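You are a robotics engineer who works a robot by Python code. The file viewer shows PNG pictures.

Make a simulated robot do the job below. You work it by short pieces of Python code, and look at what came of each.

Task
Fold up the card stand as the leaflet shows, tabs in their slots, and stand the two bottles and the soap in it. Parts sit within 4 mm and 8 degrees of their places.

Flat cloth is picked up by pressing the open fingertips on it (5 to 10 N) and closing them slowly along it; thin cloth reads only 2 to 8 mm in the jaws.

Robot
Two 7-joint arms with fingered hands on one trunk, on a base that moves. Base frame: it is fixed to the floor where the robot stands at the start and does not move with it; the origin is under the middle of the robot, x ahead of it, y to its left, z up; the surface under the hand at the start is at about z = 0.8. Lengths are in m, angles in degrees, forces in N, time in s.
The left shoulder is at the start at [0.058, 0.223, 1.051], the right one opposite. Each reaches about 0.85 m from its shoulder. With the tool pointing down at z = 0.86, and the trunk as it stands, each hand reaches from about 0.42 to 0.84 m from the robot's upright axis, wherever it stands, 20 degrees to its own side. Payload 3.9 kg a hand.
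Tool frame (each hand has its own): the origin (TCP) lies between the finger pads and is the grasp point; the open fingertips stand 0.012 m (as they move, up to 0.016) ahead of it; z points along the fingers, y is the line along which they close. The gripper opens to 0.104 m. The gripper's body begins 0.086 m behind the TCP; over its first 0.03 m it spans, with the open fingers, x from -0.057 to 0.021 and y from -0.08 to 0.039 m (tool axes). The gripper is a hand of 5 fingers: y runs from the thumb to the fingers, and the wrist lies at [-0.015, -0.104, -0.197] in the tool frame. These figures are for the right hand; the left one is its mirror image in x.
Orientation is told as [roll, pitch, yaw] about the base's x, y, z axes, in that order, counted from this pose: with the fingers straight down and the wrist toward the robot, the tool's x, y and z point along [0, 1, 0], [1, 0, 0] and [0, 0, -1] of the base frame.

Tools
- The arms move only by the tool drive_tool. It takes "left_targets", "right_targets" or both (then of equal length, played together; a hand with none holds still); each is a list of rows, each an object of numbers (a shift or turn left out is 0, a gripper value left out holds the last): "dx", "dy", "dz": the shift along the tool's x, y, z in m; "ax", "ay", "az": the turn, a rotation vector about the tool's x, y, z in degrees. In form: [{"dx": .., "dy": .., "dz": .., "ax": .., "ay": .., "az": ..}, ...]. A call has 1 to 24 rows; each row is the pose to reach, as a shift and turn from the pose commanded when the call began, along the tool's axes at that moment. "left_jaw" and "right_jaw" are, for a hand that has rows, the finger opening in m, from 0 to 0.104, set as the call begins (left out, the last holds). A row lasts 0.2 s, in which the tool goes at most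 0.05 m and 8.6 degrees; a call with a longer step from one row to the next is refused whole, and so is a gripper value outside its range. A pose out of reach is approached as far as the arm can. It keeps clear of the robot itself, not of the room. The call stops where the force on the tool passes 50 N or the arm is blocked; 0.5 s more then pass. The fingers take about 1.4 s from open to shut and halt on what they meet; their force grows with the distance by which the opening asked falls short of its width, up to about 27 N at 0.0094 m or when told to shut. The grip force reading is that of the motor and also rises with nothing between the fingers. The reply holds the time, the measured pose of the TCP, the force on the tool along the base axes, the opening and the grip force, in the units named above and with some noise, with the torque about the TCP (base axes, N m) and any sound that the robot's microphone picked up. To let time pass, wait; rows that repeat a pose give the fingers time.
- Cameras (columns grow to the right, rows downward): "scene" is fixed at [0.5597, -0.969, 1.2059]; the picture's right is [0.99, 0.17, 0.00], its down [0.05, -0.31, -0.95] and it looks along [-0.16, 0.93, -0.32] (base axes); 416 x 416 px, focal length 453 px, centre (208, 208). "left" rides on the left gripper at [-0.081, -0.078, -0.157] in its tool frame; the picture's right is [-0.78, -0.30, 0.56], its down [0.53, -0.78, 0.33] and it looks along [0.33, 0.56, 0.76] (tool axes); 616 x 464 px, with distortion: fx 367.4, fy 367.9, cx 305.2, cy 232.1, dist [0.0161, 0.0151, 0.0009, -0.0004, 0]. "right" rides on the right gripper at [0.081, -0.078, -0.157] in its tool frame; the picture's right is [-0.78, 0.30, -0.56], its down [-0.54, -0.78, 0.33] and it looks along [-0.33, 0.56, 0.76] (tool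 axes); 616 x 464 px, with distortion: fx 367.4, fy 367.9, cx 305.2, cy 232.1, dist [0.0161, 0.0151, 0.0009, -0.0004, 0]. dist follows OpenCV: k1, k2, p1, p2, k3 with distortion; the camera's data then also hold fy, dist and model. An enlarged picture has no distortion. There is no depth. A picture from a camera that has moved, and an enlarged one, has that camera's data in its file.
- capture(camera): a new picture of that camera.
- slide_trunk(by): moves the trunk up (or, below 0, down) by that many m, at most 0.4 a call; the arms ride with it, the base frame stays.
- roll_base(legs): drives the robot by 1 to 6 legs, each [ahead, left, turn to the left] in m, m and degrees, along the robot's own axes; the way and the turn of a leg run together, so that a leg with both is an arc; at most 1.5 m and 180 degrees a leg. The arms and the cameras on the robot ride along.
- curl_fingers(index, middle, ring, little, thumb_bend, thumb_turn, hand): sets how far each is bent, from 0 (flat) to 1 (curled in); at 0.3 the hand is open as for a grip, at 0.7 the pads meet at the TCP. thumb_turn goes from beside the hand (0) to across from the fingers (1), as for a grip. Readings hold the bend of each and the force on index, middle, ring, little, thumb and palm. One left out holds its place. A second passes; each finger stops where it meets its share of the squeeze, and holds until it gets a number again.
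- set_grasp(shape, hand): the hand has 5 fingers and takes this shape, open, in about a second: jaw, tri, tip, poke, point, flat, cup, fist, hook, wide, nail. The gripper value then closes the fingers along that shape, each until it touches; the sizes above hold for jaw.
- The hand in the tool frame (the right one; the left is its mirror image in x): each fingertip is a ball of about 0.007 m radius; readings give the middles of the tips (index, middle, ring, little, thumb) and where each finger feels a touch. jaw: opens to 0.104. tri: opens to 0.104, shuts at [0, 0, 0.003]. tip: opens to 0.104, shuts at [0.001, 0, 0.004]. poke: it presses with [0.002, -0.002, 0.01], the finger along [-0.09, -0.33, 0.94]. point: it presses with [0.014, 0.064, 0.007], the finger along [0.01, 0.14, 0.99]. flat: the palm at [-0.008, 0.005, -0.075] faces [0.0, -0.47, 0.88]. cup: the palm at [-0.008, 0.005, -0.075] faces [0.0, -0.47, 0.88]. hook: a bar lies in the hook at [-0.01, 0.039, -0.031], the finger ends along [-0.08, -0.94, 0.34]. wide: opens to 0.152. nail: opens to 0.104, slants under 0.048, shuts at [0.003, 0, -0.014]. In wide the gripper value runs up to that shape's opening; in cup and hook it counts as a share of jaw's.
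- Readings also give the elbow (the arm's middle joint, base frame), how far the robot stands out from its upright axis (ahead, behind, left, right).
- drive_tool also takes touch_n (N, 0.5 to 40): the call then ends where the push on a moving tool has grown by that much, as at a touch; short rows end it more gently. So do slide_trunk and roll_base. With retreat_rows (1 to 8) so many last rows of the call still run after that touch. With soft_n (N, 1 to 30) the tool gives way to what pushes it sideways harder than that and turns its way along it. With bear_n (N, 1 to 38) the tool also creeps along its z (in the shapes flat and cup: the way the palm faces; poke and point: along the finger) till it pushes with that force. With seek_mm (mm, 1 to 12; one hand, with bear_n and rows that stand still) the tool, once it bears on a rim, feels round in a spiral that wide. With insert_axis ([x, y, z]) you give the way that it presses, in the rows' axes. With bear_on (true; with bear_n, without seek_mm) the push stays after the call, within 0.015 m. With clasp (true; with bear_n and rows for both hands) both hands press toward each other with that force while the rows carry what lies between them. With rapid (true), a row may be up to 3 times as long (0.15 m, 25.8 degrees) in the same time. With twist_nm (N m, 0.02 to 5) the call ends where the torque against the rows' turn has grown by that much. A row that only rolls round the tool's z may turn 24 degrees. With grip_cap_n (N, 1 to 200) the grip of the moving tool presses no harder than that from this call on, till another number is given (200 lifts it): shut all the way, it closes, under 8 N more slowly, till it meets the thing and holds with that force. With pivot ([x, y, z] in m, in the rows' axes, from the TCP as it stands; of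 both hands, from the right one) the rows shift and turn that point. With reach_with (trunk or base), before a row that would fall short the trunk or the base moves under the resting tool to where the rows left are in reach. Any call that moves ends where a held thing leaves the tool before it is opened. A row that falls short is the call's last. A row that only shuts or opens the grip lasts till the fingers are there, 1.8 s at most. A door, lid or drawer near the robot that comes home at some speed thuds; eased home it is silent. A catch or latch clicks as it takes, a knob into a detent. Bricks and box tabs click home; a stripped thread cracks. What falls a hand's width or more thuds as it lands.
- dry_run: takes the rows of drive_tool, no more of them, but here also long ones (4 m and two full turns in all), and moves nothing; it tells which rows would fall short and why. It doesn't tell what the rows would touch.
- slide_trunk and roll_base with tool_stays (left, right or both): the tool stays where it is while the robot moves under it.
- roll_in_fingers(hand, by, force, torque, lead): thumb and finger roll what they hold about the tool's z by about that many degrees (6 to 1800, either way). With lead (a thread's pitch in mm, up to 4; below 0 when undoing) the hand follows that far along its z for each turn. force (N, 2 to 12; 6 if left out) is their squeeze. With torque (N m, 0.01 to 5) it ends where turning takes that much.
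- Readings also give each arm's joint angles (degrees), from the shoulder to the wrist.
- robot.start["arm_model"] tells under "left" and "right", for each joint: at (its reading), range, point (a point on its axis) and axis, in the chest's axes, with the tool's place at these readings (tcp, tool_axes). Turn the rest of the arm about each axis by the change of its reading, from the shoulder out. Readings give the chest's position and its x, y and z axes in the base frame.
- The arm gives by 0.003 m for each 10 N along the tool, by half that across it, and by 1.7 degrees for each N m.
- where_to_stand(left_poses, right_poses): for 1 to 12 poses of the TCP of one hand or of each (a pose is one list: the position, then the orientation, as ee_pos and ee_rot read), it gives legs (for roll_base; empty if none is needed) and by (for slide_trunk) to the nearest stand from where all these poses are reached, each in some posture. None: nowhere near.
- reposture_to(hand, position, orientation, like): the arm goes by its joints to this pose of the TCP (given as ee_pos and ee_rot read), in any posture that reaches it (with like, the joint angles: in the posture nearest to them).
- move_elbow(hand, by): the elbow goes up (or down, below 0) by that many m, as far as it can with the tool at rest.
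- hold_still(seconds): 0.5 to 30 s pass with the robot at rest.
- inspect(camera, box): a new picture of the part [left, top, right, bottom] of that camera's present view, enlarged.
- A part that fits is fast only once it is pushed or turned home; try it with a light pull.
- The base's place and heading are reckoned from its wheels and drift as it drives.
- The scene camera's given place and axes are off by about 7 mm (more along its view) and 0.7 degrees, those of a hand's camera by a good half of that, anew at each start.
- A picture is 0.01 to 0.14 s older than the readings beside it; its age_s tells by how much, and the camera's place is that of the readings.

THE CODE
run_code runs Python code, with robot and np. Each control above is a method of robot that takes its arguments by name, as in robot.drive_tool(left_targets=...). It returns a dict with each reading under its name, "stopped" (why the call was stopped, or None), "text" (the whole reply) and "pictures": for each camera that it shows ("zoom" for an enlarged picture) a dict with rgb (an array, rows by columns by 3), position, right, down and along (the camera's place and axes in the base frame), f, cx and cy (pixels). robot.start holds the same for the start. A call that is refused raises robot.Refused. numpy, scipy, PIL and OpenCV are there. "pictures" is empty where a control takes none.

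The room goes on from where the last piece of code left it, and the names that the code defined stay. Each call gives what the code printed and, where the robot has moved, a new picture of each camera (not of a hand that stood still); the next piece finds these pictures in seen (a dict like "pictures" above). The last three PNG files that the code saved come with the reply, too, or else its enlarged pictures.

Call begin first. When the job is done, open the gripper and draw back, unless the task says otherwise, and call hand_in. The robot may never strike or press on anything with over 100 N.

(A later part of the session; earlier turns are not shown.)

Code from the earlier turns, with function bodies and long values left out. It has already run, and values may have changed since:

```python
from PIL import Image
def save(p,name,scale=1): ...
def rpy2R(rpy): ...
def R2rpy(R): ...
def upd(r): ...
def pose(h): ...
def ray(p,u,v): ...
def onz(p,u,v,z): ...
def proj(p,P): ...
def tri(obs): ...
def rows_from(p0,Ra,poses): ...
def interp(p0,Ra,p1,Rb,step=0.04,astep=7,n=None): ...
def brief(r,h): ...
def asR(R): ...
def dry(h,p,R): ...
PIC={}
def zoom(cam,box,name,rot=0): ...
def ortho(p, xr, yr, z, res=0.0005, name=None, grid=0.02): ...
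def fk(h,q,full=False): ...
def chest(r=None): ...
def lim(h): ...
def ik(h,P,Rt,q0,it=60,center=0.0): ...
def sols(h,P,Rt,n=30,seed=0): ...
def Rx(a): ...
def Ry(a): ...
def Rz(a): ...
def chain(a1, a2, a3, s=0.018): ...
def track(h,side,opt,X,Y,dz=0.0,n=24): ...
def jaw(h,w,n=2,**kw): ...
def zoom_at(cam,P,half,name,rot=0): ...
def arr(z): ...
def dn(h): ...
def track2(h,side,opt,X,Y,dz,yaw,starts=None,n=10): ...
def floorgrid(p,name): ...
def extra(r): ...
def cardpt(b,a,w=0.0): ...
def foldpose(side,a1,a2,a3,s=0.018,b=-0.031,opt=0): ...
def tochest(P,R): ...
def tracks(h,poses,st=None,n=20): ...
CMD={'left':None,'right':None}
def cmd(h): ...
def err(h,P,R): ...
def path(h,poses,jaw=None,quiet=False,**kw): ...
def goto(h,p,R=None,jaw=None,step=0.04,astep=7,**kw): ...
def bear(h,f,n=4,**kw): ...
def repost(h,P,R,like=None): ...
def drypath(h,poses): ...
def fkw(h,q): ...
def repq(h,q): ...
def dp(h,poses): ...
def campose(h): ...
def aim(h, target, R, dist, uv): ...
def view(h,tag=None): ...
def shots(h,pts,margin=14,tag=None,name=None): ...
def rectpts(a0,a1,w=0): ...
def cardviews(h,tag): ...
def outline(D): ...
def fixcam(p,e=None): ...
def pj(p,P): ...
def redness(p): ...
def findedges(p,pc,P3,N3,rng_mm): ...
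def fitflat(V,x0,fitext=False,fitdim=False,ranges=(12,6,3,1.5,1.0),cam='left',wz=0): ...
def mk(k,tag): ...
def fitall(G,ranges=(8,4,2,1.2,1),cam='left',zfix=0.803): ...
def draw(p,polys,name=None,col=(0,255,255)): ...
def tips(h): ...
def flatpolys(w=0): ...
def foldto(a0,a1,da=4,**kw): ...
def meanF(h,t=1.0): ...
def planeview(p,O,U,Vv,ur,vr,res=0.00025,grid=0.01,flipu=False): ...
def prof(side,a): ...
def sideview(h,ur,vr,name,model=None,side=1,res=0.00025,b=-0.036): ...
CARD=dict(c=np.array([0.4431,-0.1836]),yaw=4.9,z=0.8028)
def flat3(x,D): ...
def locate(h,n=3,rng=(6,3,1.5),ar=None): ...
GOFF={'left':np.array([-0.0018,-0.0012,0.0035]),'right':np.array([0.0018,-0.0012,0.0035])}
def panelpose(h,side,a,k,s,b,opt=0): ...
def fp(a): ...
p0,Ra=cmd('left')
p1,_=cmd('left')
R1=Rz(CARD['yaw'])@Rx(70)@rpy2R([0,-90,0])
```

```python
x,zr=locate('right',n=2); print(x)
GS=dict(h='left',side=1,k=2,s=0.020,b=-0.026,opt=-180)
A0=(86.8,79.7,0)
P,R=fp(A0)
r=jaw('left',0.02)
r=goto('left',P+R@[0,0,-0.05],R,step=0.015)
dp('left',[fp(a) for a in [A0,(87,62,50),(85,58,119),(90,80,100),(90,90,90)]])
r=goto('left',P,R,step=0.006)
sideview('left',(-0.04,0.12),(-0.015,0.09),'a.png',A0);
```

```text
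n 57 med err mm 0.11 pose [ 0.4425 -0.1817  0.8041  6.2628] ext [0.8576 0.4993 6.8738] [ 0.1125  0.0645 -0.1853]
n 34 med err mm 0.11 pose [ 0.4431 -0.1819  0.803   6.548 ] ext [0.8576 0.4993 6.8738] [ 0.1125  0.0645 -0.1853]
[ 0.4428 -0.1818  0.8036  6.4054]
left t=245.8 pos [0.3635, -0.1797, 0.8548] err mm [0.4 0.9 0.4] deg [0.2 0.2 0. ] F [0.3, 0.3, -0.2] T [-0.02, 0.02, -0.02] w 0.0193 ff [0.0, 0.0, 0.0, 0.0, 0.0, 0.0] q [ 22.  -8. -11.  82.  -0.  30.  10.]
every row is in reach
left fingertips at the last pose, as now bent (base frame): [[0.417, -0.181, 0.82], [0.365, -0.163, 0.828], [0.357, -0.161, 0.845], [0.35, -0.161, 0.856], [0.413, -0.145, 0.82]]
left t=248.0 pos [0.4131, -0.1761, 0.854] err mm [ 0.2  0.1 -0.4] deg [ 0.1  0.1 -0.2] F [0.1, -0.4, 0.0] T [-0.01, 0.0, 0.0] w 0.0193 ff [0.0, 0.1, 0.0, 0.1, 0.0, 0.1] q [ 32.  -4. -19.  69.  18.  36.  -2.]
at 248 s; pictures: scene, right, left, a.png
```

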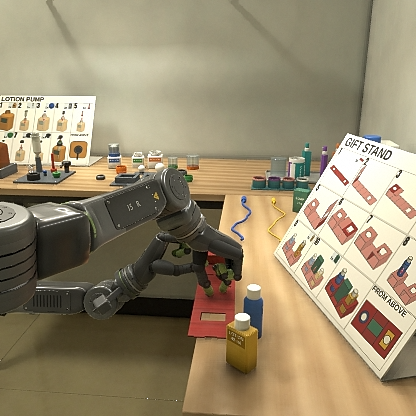

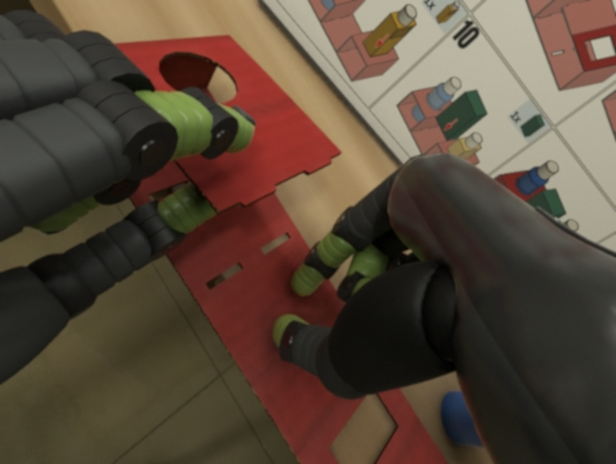

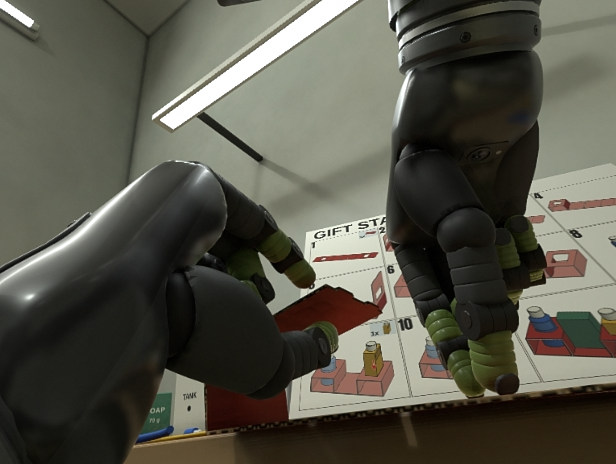

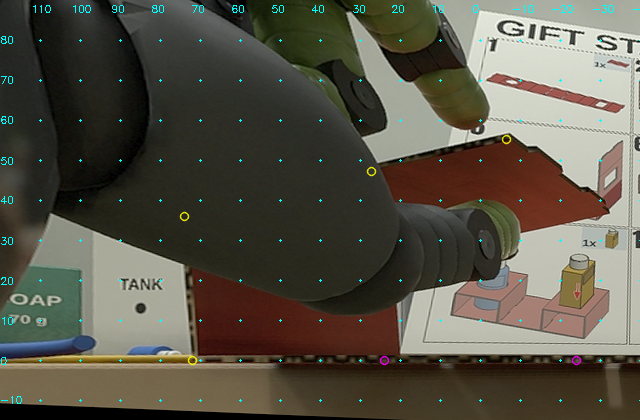

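```python
r=jaw('left',0.0,n=3,grip_cap_n=14); meanF('left')
r=foldto(A0,(87,64,50),da=3); meanF('left')
sideview('left',(-0.04,0.12),(-0.015,0.09),'a.png',(87,64,50));
r=foldto((87,64,50),(86,60,90),da=3); meanF('left')
sideview('left',(-0.04,0.12),(-0.015,0.09),'b.png',(86,60,90));
```

```text
meanF [-0.06, 0.17, -0.01] T [-0.02, 0.02, -0.01] touch [[-0.0019, -0.001, 0.0034], None, None, None, [0.0005, -0.0021, 0.0034]] other [-0.04, 0.39, 7.17] 
left t=254.7 pos [0.4131, -0.1718, 0.8569] err mm [ 0.6 -0.2  1.3] deg [-0.   0.1  0.1] F [0.1, -0.3, -0.3] T [-0.03, 0.0, 0.02] w 0.0 ff [13.0, 0.0, 0.1, 0.0, 13.7, 0.0] q [ 38.  10. -32.  70.  10.  34. -10.]
meanF [0.19, 0.13, -0.87] T [-0.04, -0.02, -0.01] touch [[-0.0036, 0.0001, 0.004], None, None, None, [-0.0005, -0.0032, 0.0028]] other [-1.1, -0.8, 8.33] 
left t=259.9 pos [0.4134, -0.1615, 0.8501] err mm [ 1.7  1.1 -0. ] deg [-0.1 -0.1  0.1] F [0.3, 1.2, -0.3] T [-0.01, -0.01, -0.01] w 0.0 ff [13.2, 0.0, 0.0, 0.0, 13.7, 0.0] q [ 47.  23. -44.  73.  -5.  28. -13.]
meanF [-0.37, -0.09, -0.68] T [-0.04, 0.01, -0.02] touch [[-0.002, -0.0004, 0.0036], None, None, None, [0.0008, -0.0026, 0.003]] other [-0.64, -0.57, 8.61]
at 261 s; pictures: scene, left, a.png, b.png
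```

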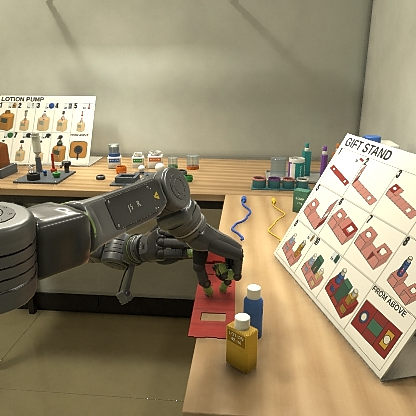

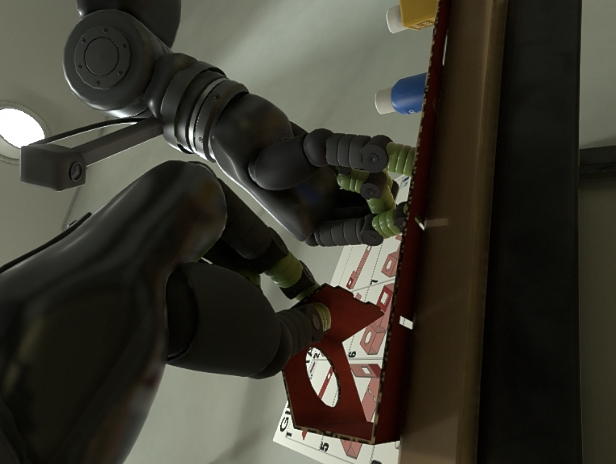

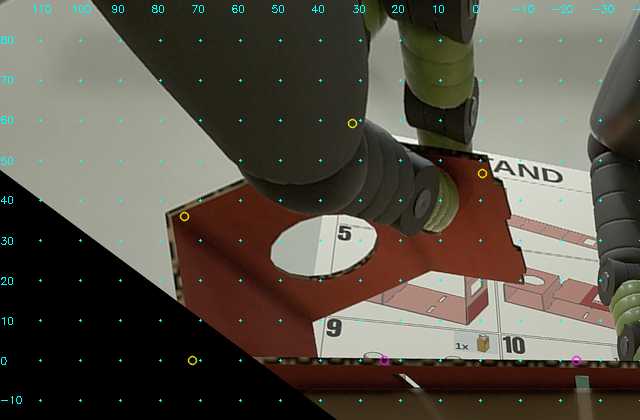

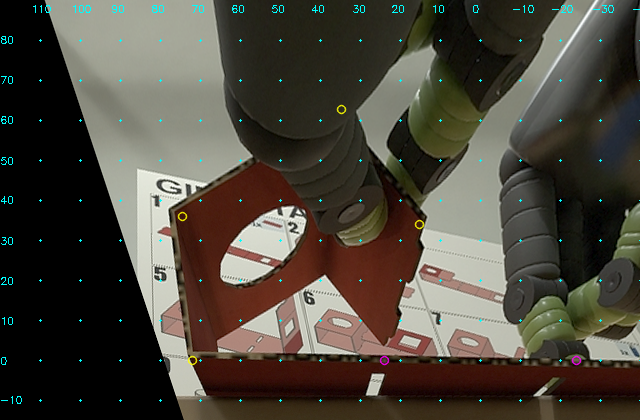

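```python
r=foldto((86,60,90),(88,56,125),da=3); meanF('left')
sideview('left',(-0.02,0.10),(-0.015,0.08),'a.png',(88,56,125),res=0.0002);
```

```text
left t=263.8 pos [0.4122, -0.1534, 0.8479] err mm [ 1.3 -0.1  0.1] deg [-0.3  0.1  0.3] F [-0.1, 1.0, -0.9] T [-0.05, -0.02, -0.02] w 0.0 ff [13.2, 0.0, 0.0, 0.1, 13.4, 0.0] q [ 61.  34. -63.  79. -19.  18. -11.]
meanF [0.09, 0.24, -1.05] T [0.02, 0.0, 0.02] touch [[-0.002, 0.0004, 0.0035], None, None, None, [0.0009, -0.0033, 0.003]] other [-0.49, -0.6, 7.91]
at 265 s; pictures: scene, left, a.png
```

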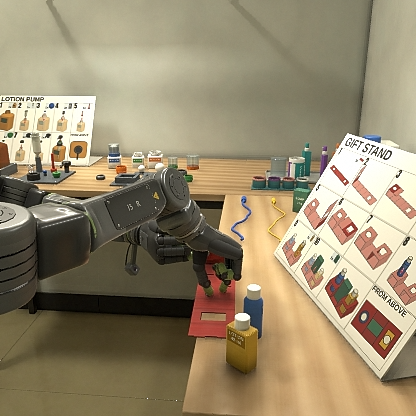

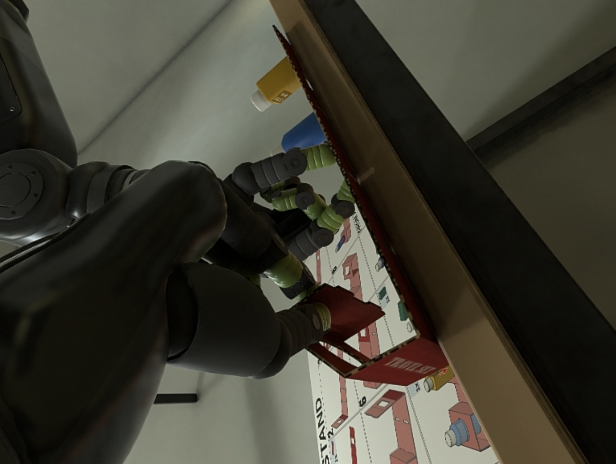

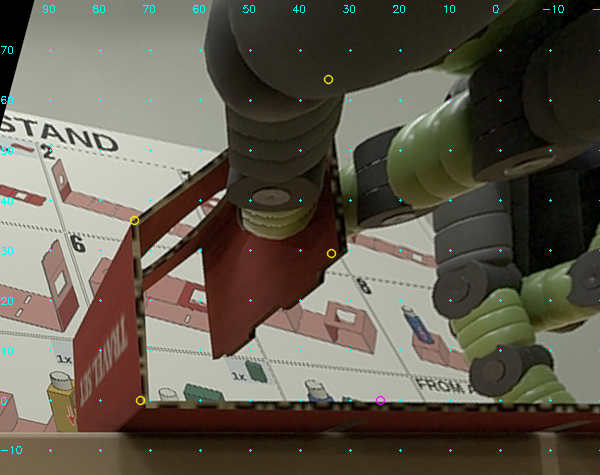

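```python
r=foldto((88,56,125),(90,76,104),da=2); meanF('left')
sideview('left',(-0.02,0.10),(-0.015,0.08),'a.png',(90,76,104),res=0.0002);
z=shots('right',[cardpt(b,a,w) for b in (-0.04,0.04) for a in (0.01,0.04) for w in (0,0.03)],name='b.png')
z=shots('left',[cardpt(b,a,w) for b in (-0.04,0.04) for a in (0.01,0.04) for w in (0,0.02)],name='c.png')
```

```text
left t=267.4 pos [0.411, -0.1611, 0.8316] err mm [-0.7  0.8  0.4] deg [-0.1  0.2 -0. ] F [-0.3, 0.1, 0.3] T [-0.03, 0.0, -0.06] w 0.0 ff [13.3, 0.0, 0.1, 0.0, 13.6, 0.0] q [ 60.  33. -63.  78. -20.  18. -13.]
meanF [-0.62, -0.04, -0.56] T [0.05, 0.03, -0.05] touch [[-0.0004, -0.0006, 0.0044], None, None, None, [-0.0007, -0.0019, 0.0026]] other [-0.93, 0.08, 7.96]
at 268 s; pictures: scene, left, a.png, b.png, c.png
```

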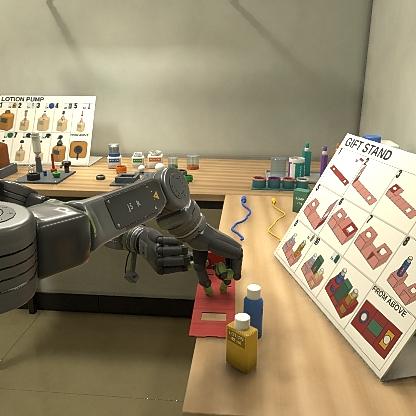

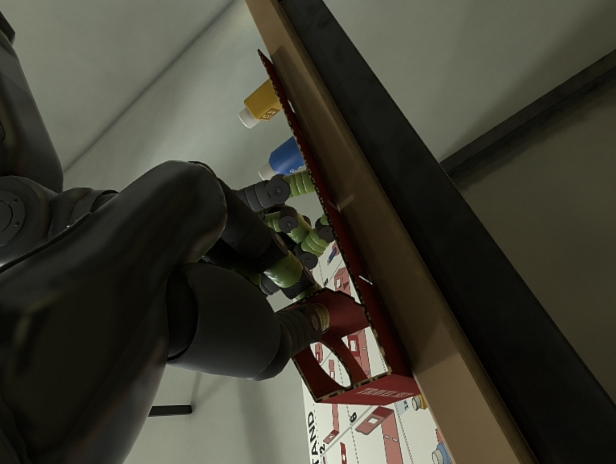

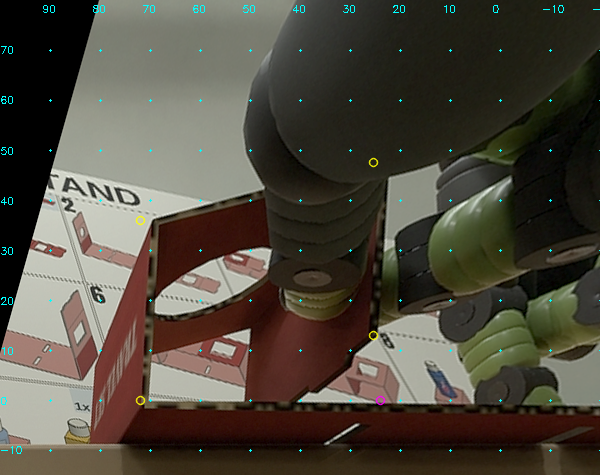

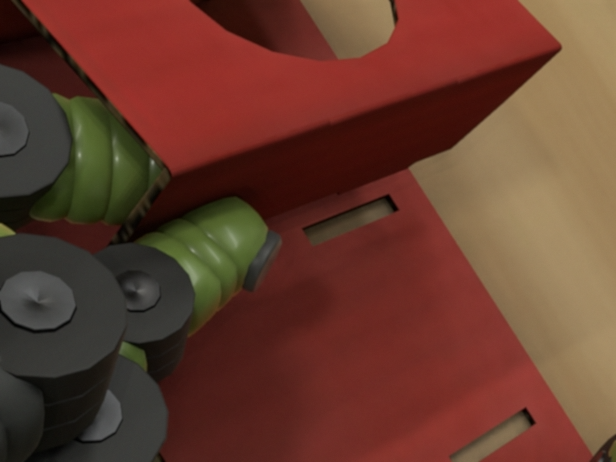

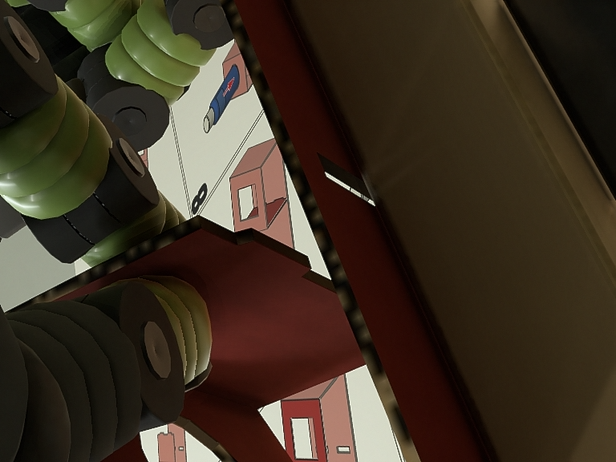

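```python
def nudge(h,da=0,dw=0,db=0,roll=0,n=3,**kw):
    p0,Ra=cmd(h); Rw=Rz(CARD['yaw']); c=p0+Ra@GOFF[h]
    Rb=Rw@Rx(roll)@Rw.T@Ra; c1=c+Rw@np.array([db,da,dw])
    return path(h,interp(p0,Ra,c1-Rb@GOFF[h],Rb,n=n),**kw)
r=nudge('left',da=-0.0012,dw=-0.007,roll=-3,n=5); meanF('left')
sideview('left',(0.0,0.085),(-0.015,0.05),'a.png',None,res=0.00012);
z=shots('right',[cardpt(b,a,w) for b in (-0.04,0.04) for a in (0.01,0.04) for w in (0,0.03)],name='b.png')
z=shots('left',[cardpt(b,a,w) for b in (-0.04,0.0) for a in (0.01,0.04) for w in (0,0.02)],name='c.png')
```

```text
left t=270.1 pos [0.4108, -0.1629, 0.824] err mm [-1.   0.1 -0.3] deg [-0.1  0.3 -0.3] F [-0.7, 0.3, -0.9] T [-0.01, 0.0, -0.03] w 0.0 ff [13.3, 0.0, 0.0, 0.0, 13.3, 0.1] q [ 57.  31. -60.  77. -19.  20. -14.]
meanF [-0.29, 0.1, -0.27] T [-0.01, -0.01, -0.07] touch [[-0.001, 0.0006, 0.0041], None, None, None, [0.0002, -0.0022, 0.0019]] other [-0.06, -1.01, 7.95]
at 271 s; pictures: scene, left, a.png, b.png, c.png
```

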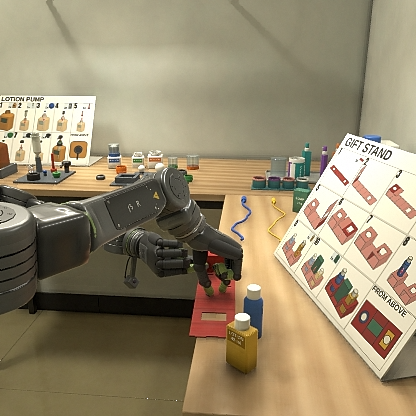

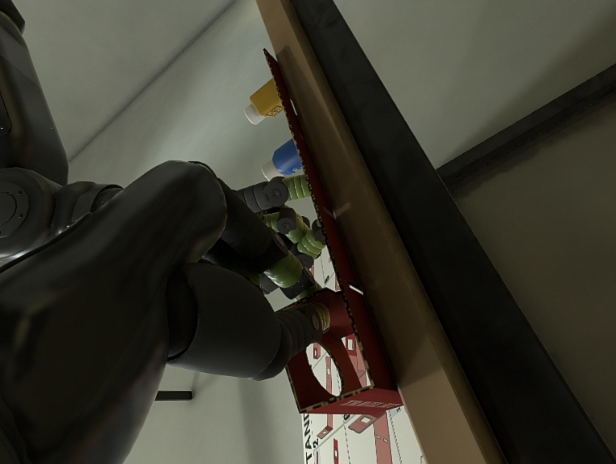

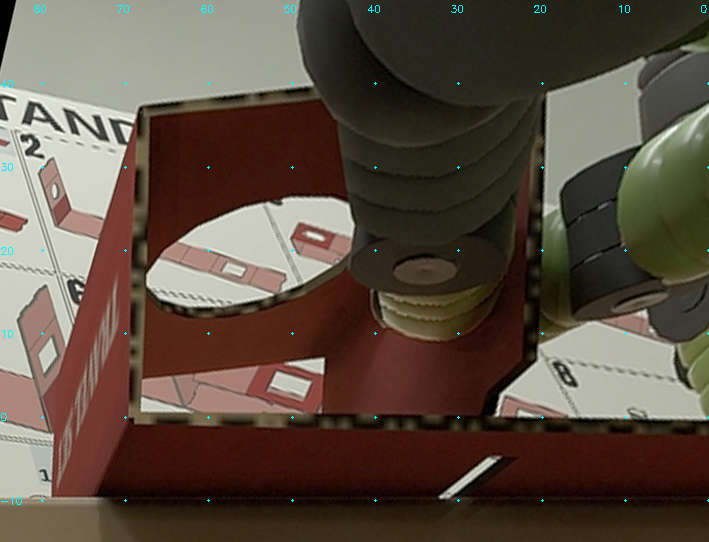

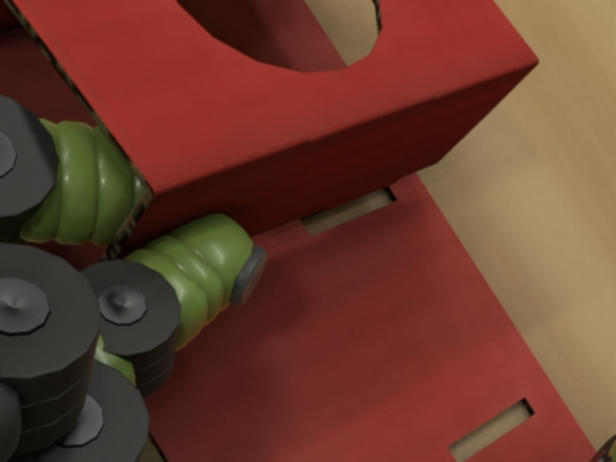

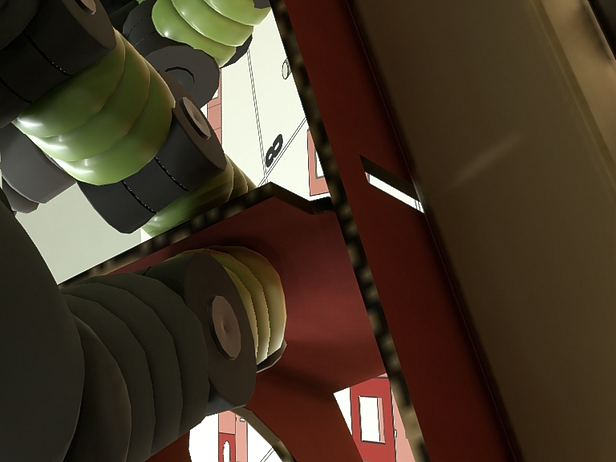

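```python
r=nudge('left',dw=-0.0045,n=6,touch_n=4); meanF('left')
sideview('left',(0.0,0.085),(-0.015,0.05),'a.png',None,res=0.00012);
r=nudge('left',dw=-0.002,n=4,touch_n=4); meanF('left')
sideview('left',(0.0,0.085),(-0.015,0.05),'b.png',None,res=0.00012);
z=shots('right',[cardpt(b,a,w) for b in (-0.04,0.04) for a in (0.01,0.04) for w in (0,0.03)],name='c.png')
```

```text
left t=272.6 pos [0.4115, -0.1634, 0.8208] err mm [-0.3 -0.4  1. ] deg [-0.1  0.1 -0.2] F [-0.6, -0.8, -0.9] T [0.02, 0.0, 0.0] w 0.0 ff [13.3, 0.0, 0.1, 0.1, 13.3, 0.1] q [ 57.  31. -60.  76. -19.  20. -15.]
meanF [-0.34, 0.05, 0.09] T [0.0, 0.01, -0.01] touch [[-0.0006, -0.0001, 0.0042], None, None, None, [-0.0001, -0.0016, 0.0025]] other [-0.42, -0.88, 8.06] 
  >> heard: click, click
left t=275.0 pos [0.4116, -0.1642, 0.8194] err mm [-0.2 -1.2  1.6] deg [-0.   0.2 -0.2] F [-1.4, 0.8, 1.3] T [-0.01, 0.0, -0.02] w 0.0 ff [12.8, 0.0, 0.1, 0.0, 13.6, 0.1] q [ 57.  31. -60.  76. -19.  20. -15.]
meanF [-1.46, 0.05, 2.0] T [0.0, 0.01, -0.02] touch [[-0.0016, -0.0003, 0.0036], None, None, None, [0.0, -0.0021, 0.0027]] other [1.87, 1.6, 7.3]
at 276 s; pictures: scene, right, left, a.png, b.png, c.png
```

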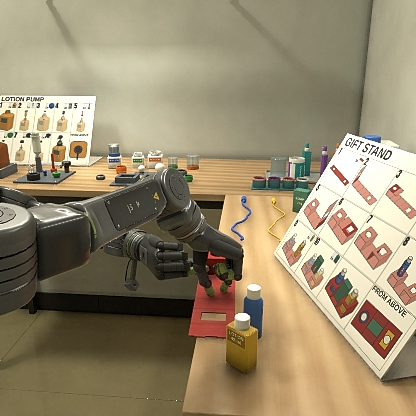

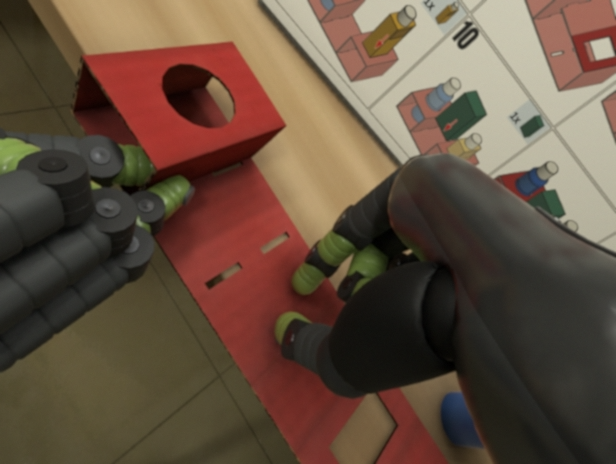

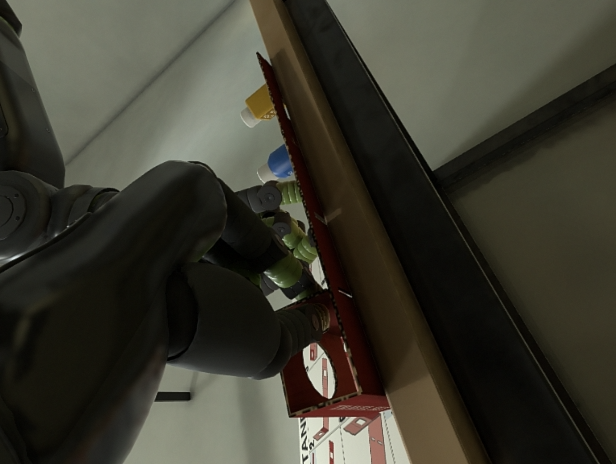

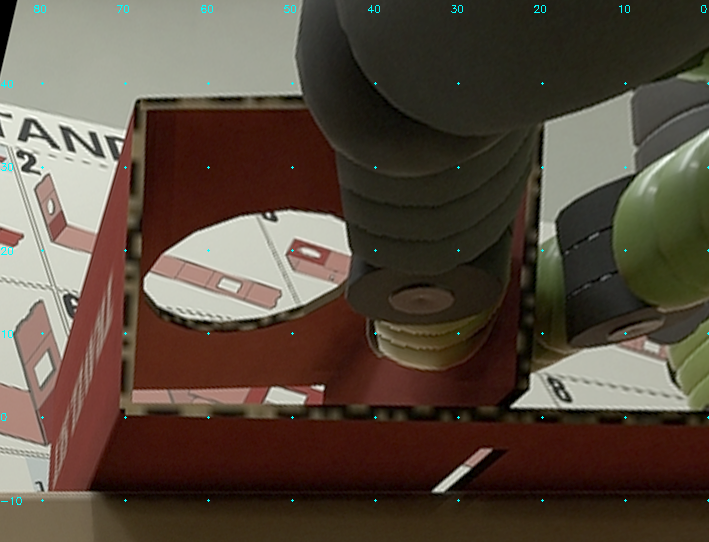

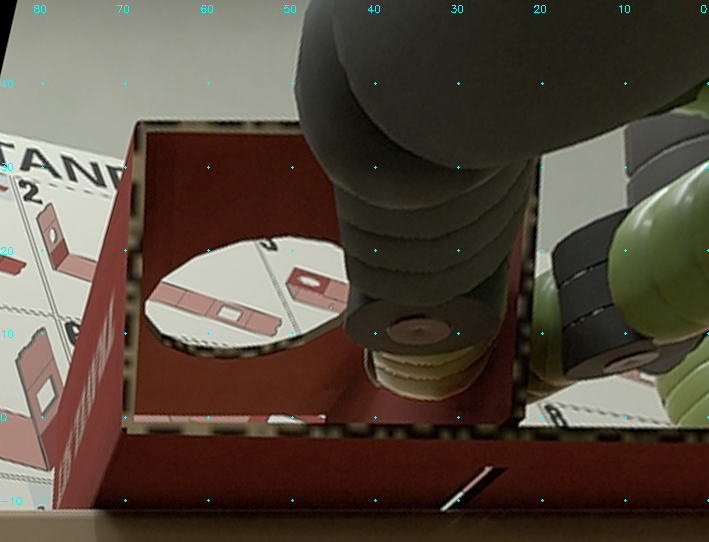

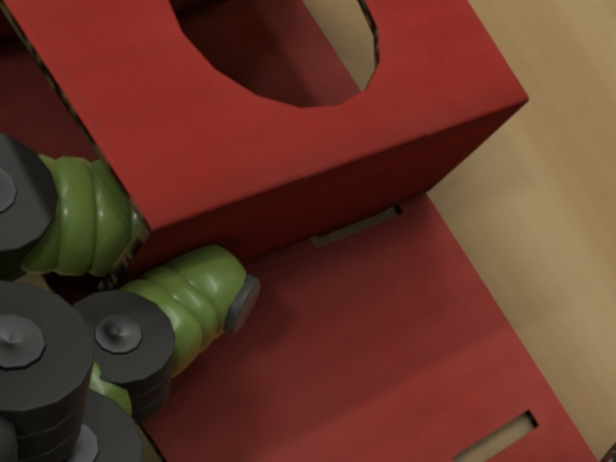

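```python
r=nudge('left',dw=0.003,n=4); meanF('left')
sideview('left',(0.0,0.085),(-0.015,0.05),'a.png',None,res=0.00012);
r=nudge('left',dw=-0.0022,n=3)
r=jaw('left',0.012,n=3); print(extra(r))
p0,Ra=cmd('left')
r=goto('left',p0+Ra@[0,0,-0.03],Ra,step=0.005)
r=goto('left',p0+Ra@[0,0,-0.07]+[0,0,0.03],Ra,step=0.015)
sideview('left',(0.0,0.085),(-0.015,0.05),'b.png',None,res=0.00012);
z=shots('right',[cardpt(b,a,w) for b in (-0.04,0.04) for a in (0.01,0.075) for w in (0,0.036)],name='c.png')
```

```text
left t=278.1 pos [0.4122, -0.1629, 0.821] err mm [0.4 0.1 0.2] deg [-0.   0.1 -0.2] F [0.3, -1.9, -1.5] T [-0.03, 0.0, -0.03] w 0.0 ff [14.8, 0.1, 0.0, 0.0, 13.5, 0.0] q [ 57.  31. -60.  76. -19.  20. -15.]
meanF [-0.54, -0.99, -0.89] T [-0.01, 0.0, -0.01] touch [[-0.0031, -0.001, 0.004], None, None, None, [-0.0013, -0.0026, 0.0031]] other [0.97, 0.91, 7.27] 
left t=279.8 pos [0.4118, -0.1628, 0.8211] err mm [0.  0.2 2.5] deg [ 0.   0.  -0.2] F [1.0, -2.0, 1.3] T [-0.02, 0.0, -0.02] w 0.0 ff [15.5, 0.0, 0.1, 0.0, 13.6, 0.0] q [ 57.  31. -60.  76. -19.  20. -15.]

left t=283.4 pos [0.3819, -0.1657, 0.8189] err mm [ 0.  -0.   0.3] deg [ 0.   0.  -0.1] F [-0.4, -0.1, 1.0] T [-0.04, 0.03, -0.01] w 0.0129 ff [0.0, 0.0, 0.0, 0.0, 0.0, 0.1] q [ 53.  35. -59.  84. -19.  18. -15.]
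left t=285.0 pos [0.3427, -0.1688, 0.8491] err mm [0.6 0.4 0.5] deg [-0.2  0.1 -0.1] F [0.4, 0.2, 0.1] T [0.01, -0.02, -0.04] w 0.0129 ff [0.1, 0.0, 0.1, 0.0, 0.1, 0.1] q [ 52.  43. -60.  96. -18.  12. -12.]
at 285 s; pictures: scene, left, a.png, b.png, c.png
```

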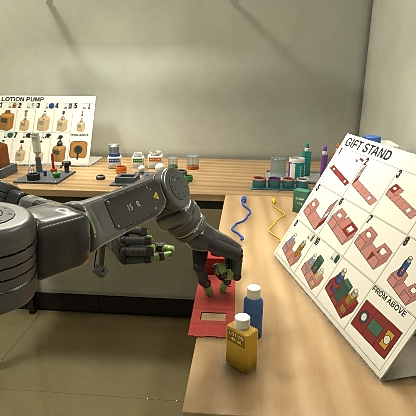

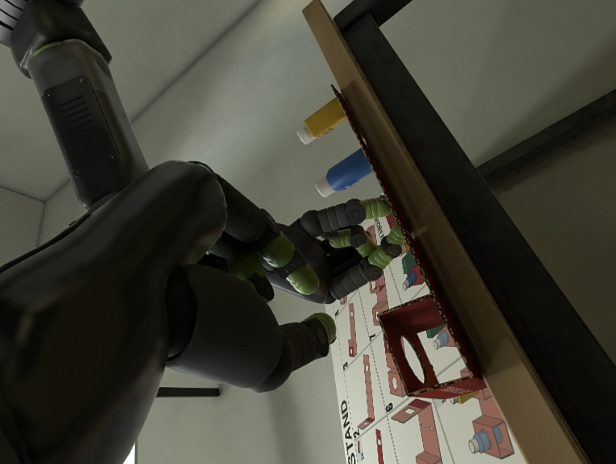

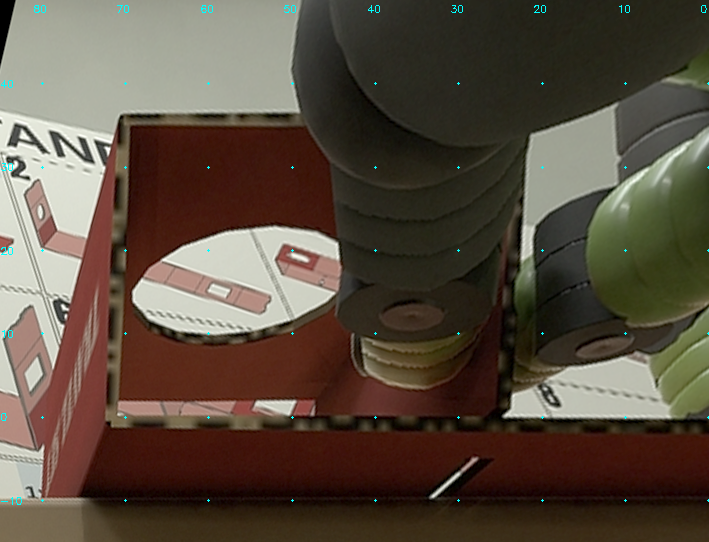

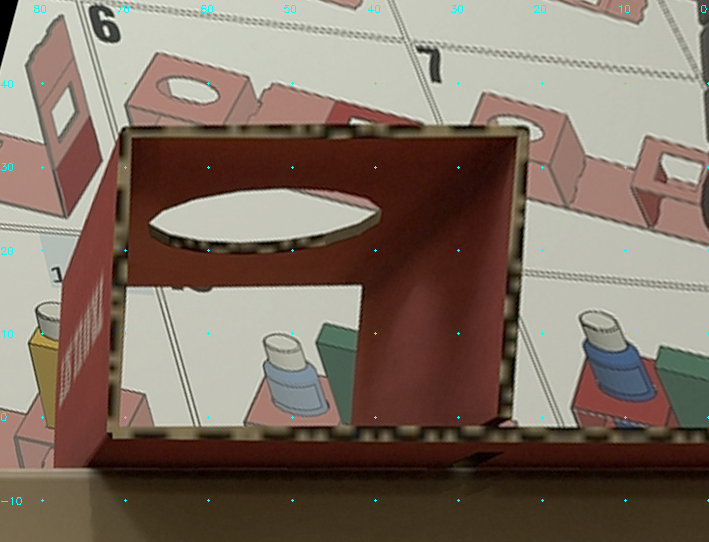

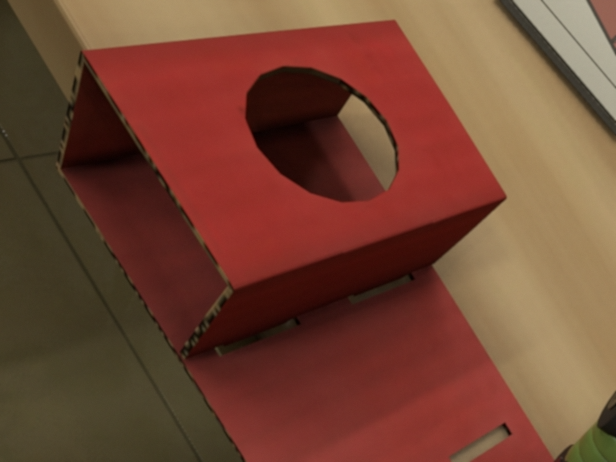

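```python
p0,Ra=pose('right'); CMD['right']=None
r=goto('right',p0+[0,0,0.02],Ra,step=0.004)
r=goto('right',p0+[0,-0.01,0.14],Ra)
p1,R1=cmd('left')
r=goto('left',[0.27,-0.10,0.93],Rz(5)@Rx(20)@rpy2R([0,-80,0]))
r=goto('right',[0.33,-0.45,1.02],[0,-10,35])
dp('left',[([0.24,-0.08,1.0],rpy2R([0,-45,10])),([0.24,-0.08,1.02],rpy2R([0,-10,10]))])
PIC['R2']=dict(robot.capture(camera='right')['pictures']['right'],cam='right')
```

```text
right t=286.5 pos [0.4513, -0.2393, 0.8296] err mm [ 0.2 -0.6 -5.5] deg [-0.1 -0.1 -0.1] F [0.7, 0.9, 0.5] T [-0.04, -0.03, 0.01] w 0.0122 ff [0.0, 0.1, 0.1, 0.1, 0.0, 0.0] q [ 95.  16. -87.  67.  59. -62.  46.]
right t=287.7 pos [0.4509, -0.2488, 0.9494] err mm [-0.2 -0.1 -5.7] deg [-0.3  0.1 -0.4] F [0.5, 0.5, 0.4] T [0.04, 0.0, 0.0] w 0.0122 ff [0.0, 0.0, 0.0, 0.1, 0.0, 0.0] q [106.  16. -83.  66.  68. -72.  40.]
left t=291.0 pos [0.2704, -0.1006, 0.9308] err mm [ 0.4 -0.6  0.8] deg [-0.1 -0.2  0. ] F [-0.2, 0.1, 0.0] T [0.03, -0.02, 0.01] w 0.0129 ff [0.0, 0.1, 0.1, 0.0, 0.0, 0.1] q [ 20.  31. -16. 113.  11.   5.   2.]
right t=293.3 pos [0.328, -0.4494, 1.016] err mm [-2.   0.6 -4. ] deg [-0.1  0.4 -0.5] F [0.0, 0.2, 0.1] T [-0.01, 0.03, 0.0] w 0.0122 ff [0.0, 0.1, 0.0, 0.0, 0.0, 0.1] q [112.  57. -75. 124.  71. -82.  58.]
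every row is in reach
left fingertips at the last pose, as now bent (base frame): [[0.254, -0.079, 1.018], [0.226, -0.073, 1.067], [0.22, -0.058, 1.073], [0.215, -0.048, 1.08], [0.227, -0.082, 1.015]]
at 293 s; pictures: scene, right, left
```

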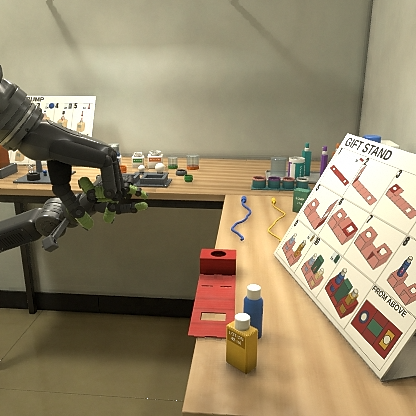

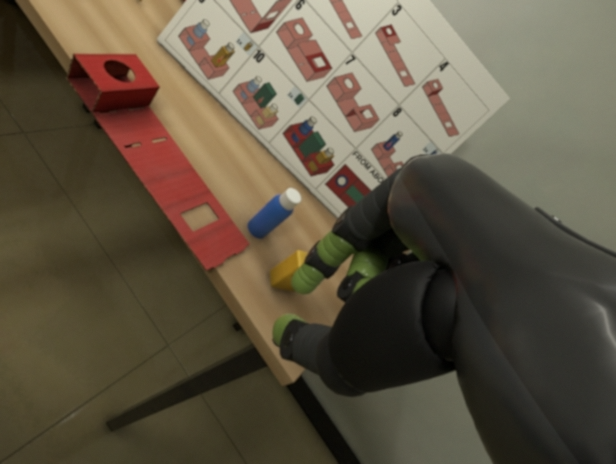

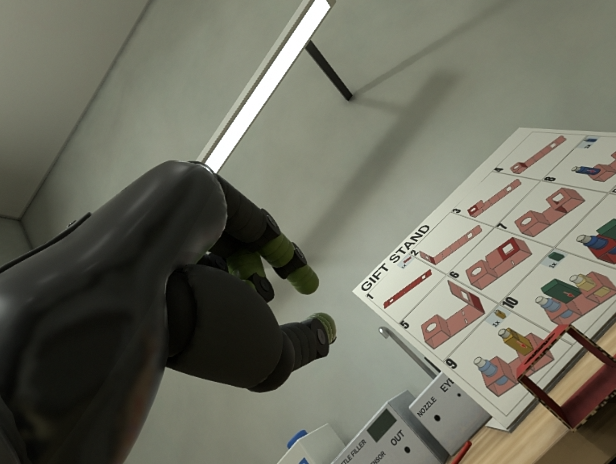

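```python
r=goto('left',[0.24,-0.08,1.02],[0,-25,10])
def roll(legs):
    r=upd(robot.roll_base(legs=legs)); CMD['left']=CMD['right']=None
    print(r['stopped'],extra(r),r['robot x, y, heading'],r['left_ee_pos'],r['left_ee_rot'],r['right_ee_pos'],r['right_ee_rot']); return r
r=roll([[0,0,-24],[-0.04,0.475,0],[0,0,-14]])
```

```text
left t=296.2 pos [0.2394, -0.0796, 1.0195] err mm [-0.6  0.4 -0.5] deg [ 0. -0.  0.] F [-0.8, 0.4, -0.3] T [0.01, -0.05, 0.02] w 0.0129 ff [0.0, 0.1, 0.1, 0.0, 0.1, 0.0] q [ 63.  30. -16. 121.  38. -96.  23.]
None  [-0.2281, 0.0109, -14.5] [0.3591, 0.0556, 1.02] [-0.1, -25.0, -28.3] [0.1988, -0.2878, 1.0165] [-0.2, -9.6, -3.9]
at 301 s; pictures: scene, right, left
```

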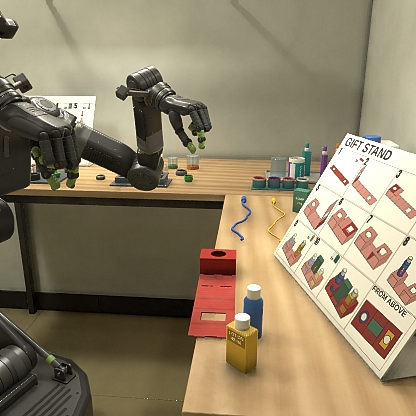

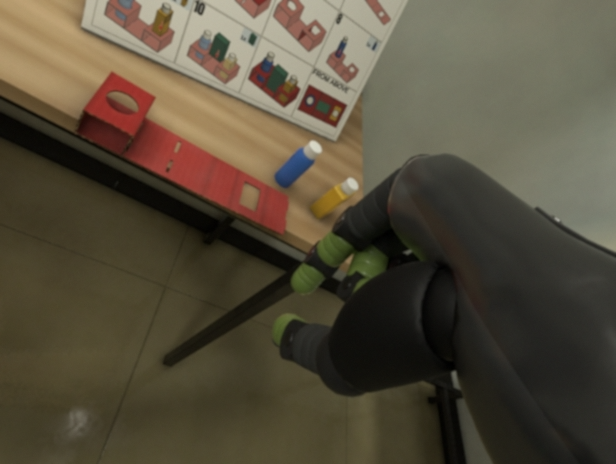

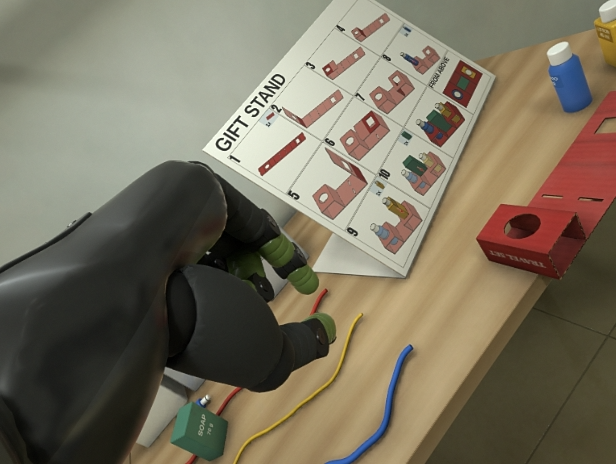

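```python
ARANGE=(-0.2,-0.005)
r=goto('left',[0.38,-0.10,0.97],[0,-10,-25]); upd(robot.hold_still(seconds=0.5))
VL=[shots('left',rectpts(-0.20,-0.05),margin=25),shots('left',rectpts(-0.1,0.03),margin=25)]
VR2=[shots('right',rectpts(-0.20,-0.05),margin=25),shots('right',rectpts(-0.1,0.03),margin=25)]
x0=[*CARD['c'],0.8028,5.0]
xl,_=fitflat(VL,x0,ranges=(16,10,6,3,1.5),cam='left',wz=2)
xr,_=fitflat(VR2,xl[:4],ranges=(8,6,3,1.5),cam='right',wz=2)
CARD.update(c=xl[:2].copy(),yaw=xl[3])
Image.fromarray(np.vstack([np.hstack([draw(v,flatpolys()) for v in VV]) for VV in (VL,VR2)])).save('a.png')
```

```text
left t=302.8 pos [0.3801, -0.1019, 0.9713] err mm [ 0.1 -1.9  1.3] deg [0.2 0.  0.2] F [1.0, -0.3, 0.2] T [-0.01, -0.05, 0.0] w 0.0129 ff [0.0, 0.0, 0.1, 0.0, 0.0, 0.0] q [ 77.  11. -39.  94.  28. -98.  35.]
n 228 med err mm 0.09 pose [ 0.4442 -0.1792  0.803   5.9442] ext [-0.2842 -1.1846  3.2079] [-0.0538 -0.0661 -0.5148]
n 220 med err mm 0.11 pose [ 0.4421 -0.1778  0.8045  5.9066] ext [0.8576 0.4993 6.8738] [ 0.1125  0.0645 -0.1853]
at 303 s; pictures: scene, left, a.png
```

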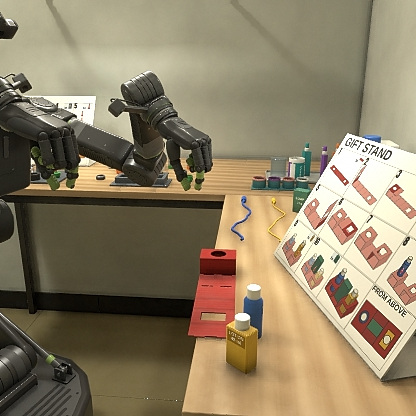

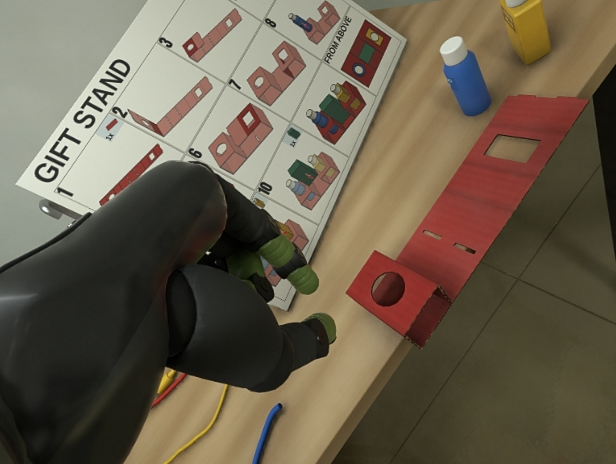

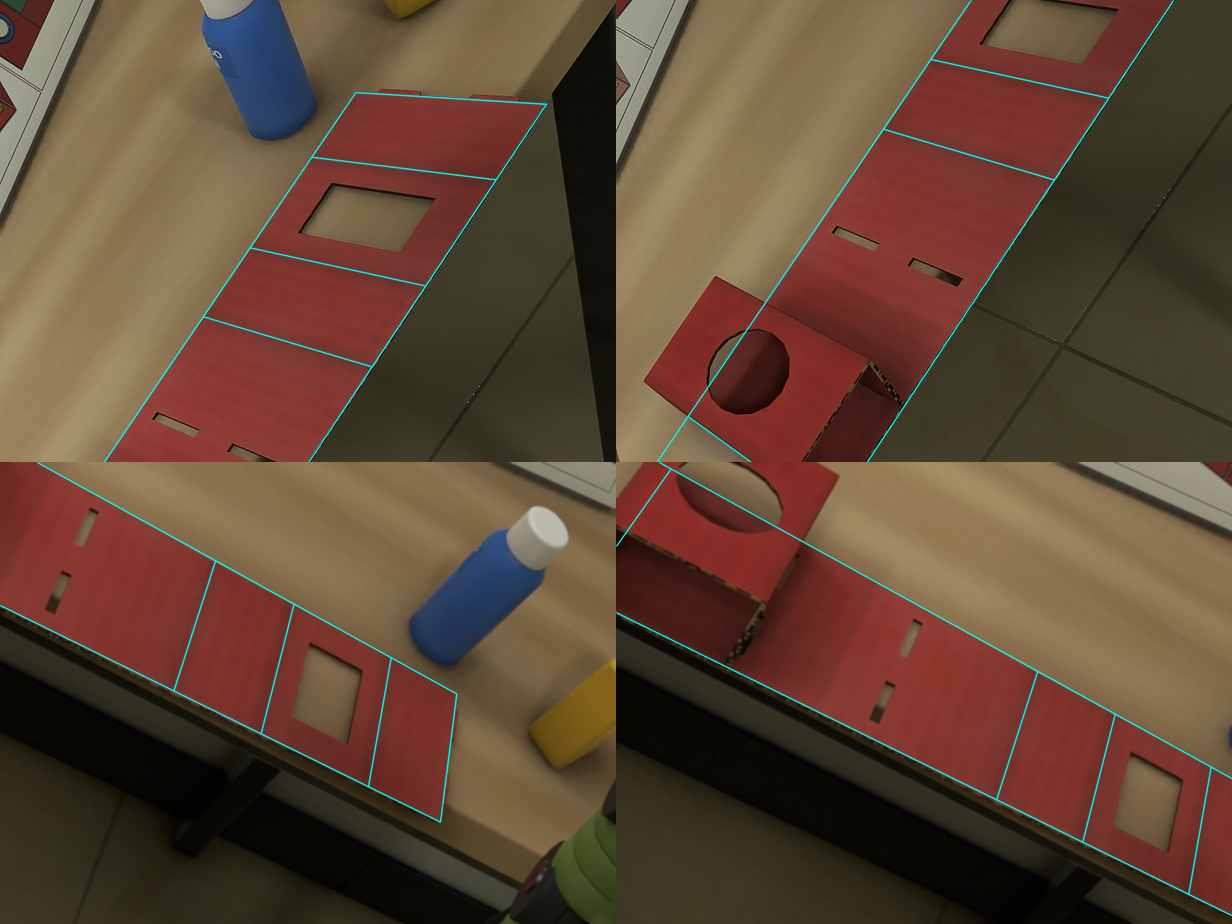

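```python
Rw=Rz(CARD['yaw'])
im,_=planeview(dict(robot.capture(camera='left')['pictures']['left'],cam='left'),cardpt(0,0,-0.002),Rw[:,1],Rw[:,0],(-0.25,0.12),(-0.05,0.11),res=0.0003,flipu=True); Image.fromarray(im).save('a.png')
r=upd(robot.set_grasp(shape='tri',hand='left')); r=jaw('left',0.036,grip_cap_n=200); print(r['left_fingertips'])
PH=cardpt(0.001,0.049,0.036+0.0125); Rh=rpy2R([0,0,-10])
dp('left',[(PH+[0,0,0.06],Rh),(PH,Rh)])
r=goto('left',PH+[0,0,0.06],Rh)
r=goto('left',PH+[0,0,0.008],Rh,step=0.01)
z=shots('left',[cardpt(b,a,0.036) for b in (-0.04,0.04) for a in (0.02,0.075)],margin=30)
draw(z,[[t] for t in tips('left')[[0,1,4]]]+[[t-[0,0,0.007],t-[0,0,0.016]] for t in tips('left')[[0,1,4]]],'b.png');
```

```text
[[-0.0084, 0.0247, 0.0035], [0.0089, 0.0253, 0.0039], [0.0253, -0.0068, -0.0552], [0.0362, -0.0077, -0.0624], [-0.0004, -0.0271, 0.0032]]
every row is in reach
left fingertips at the last pose, as now bent (base frame): [[0.463, -0.143, 0.847], [0.466, -0.126, 0.847], [0.438, -0.104, 0.906], [0.438, -0.093, 0.913], [0.414, -0.126, 0.848]]
left t=307.2 pos [0.4406, -0.1294, 0.9132] err mm [0.5 0.9 1.9] deg [ 0.   0.1 -0.2] F [0.5, 0.0, 0.9] T [0.03, 0.0, 0.02] w 0.0364 ff [0.0, 0.0, 0.0, 0.0, 0.0, 0.0] q [ 85.   4. -49.  65.  29. -92.  44.]
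left t=308.8 pos [0.4401, -0.1317, 0.8598] err mm [ 0.  -1.4  0.5] deg [ 0.1 -0.1 -0.3] F [0.3, 0.2, 0.3] T [-0.01, -0.02, 0.03] w 0.0364 ff [0.0, 0.0, 0.0, 0.0, 0.1, 0.0] q [ 79.   5. -51.  66.  26. -87.  46.]
at 309 s; pictures: scene, left, a.png, b.png
```

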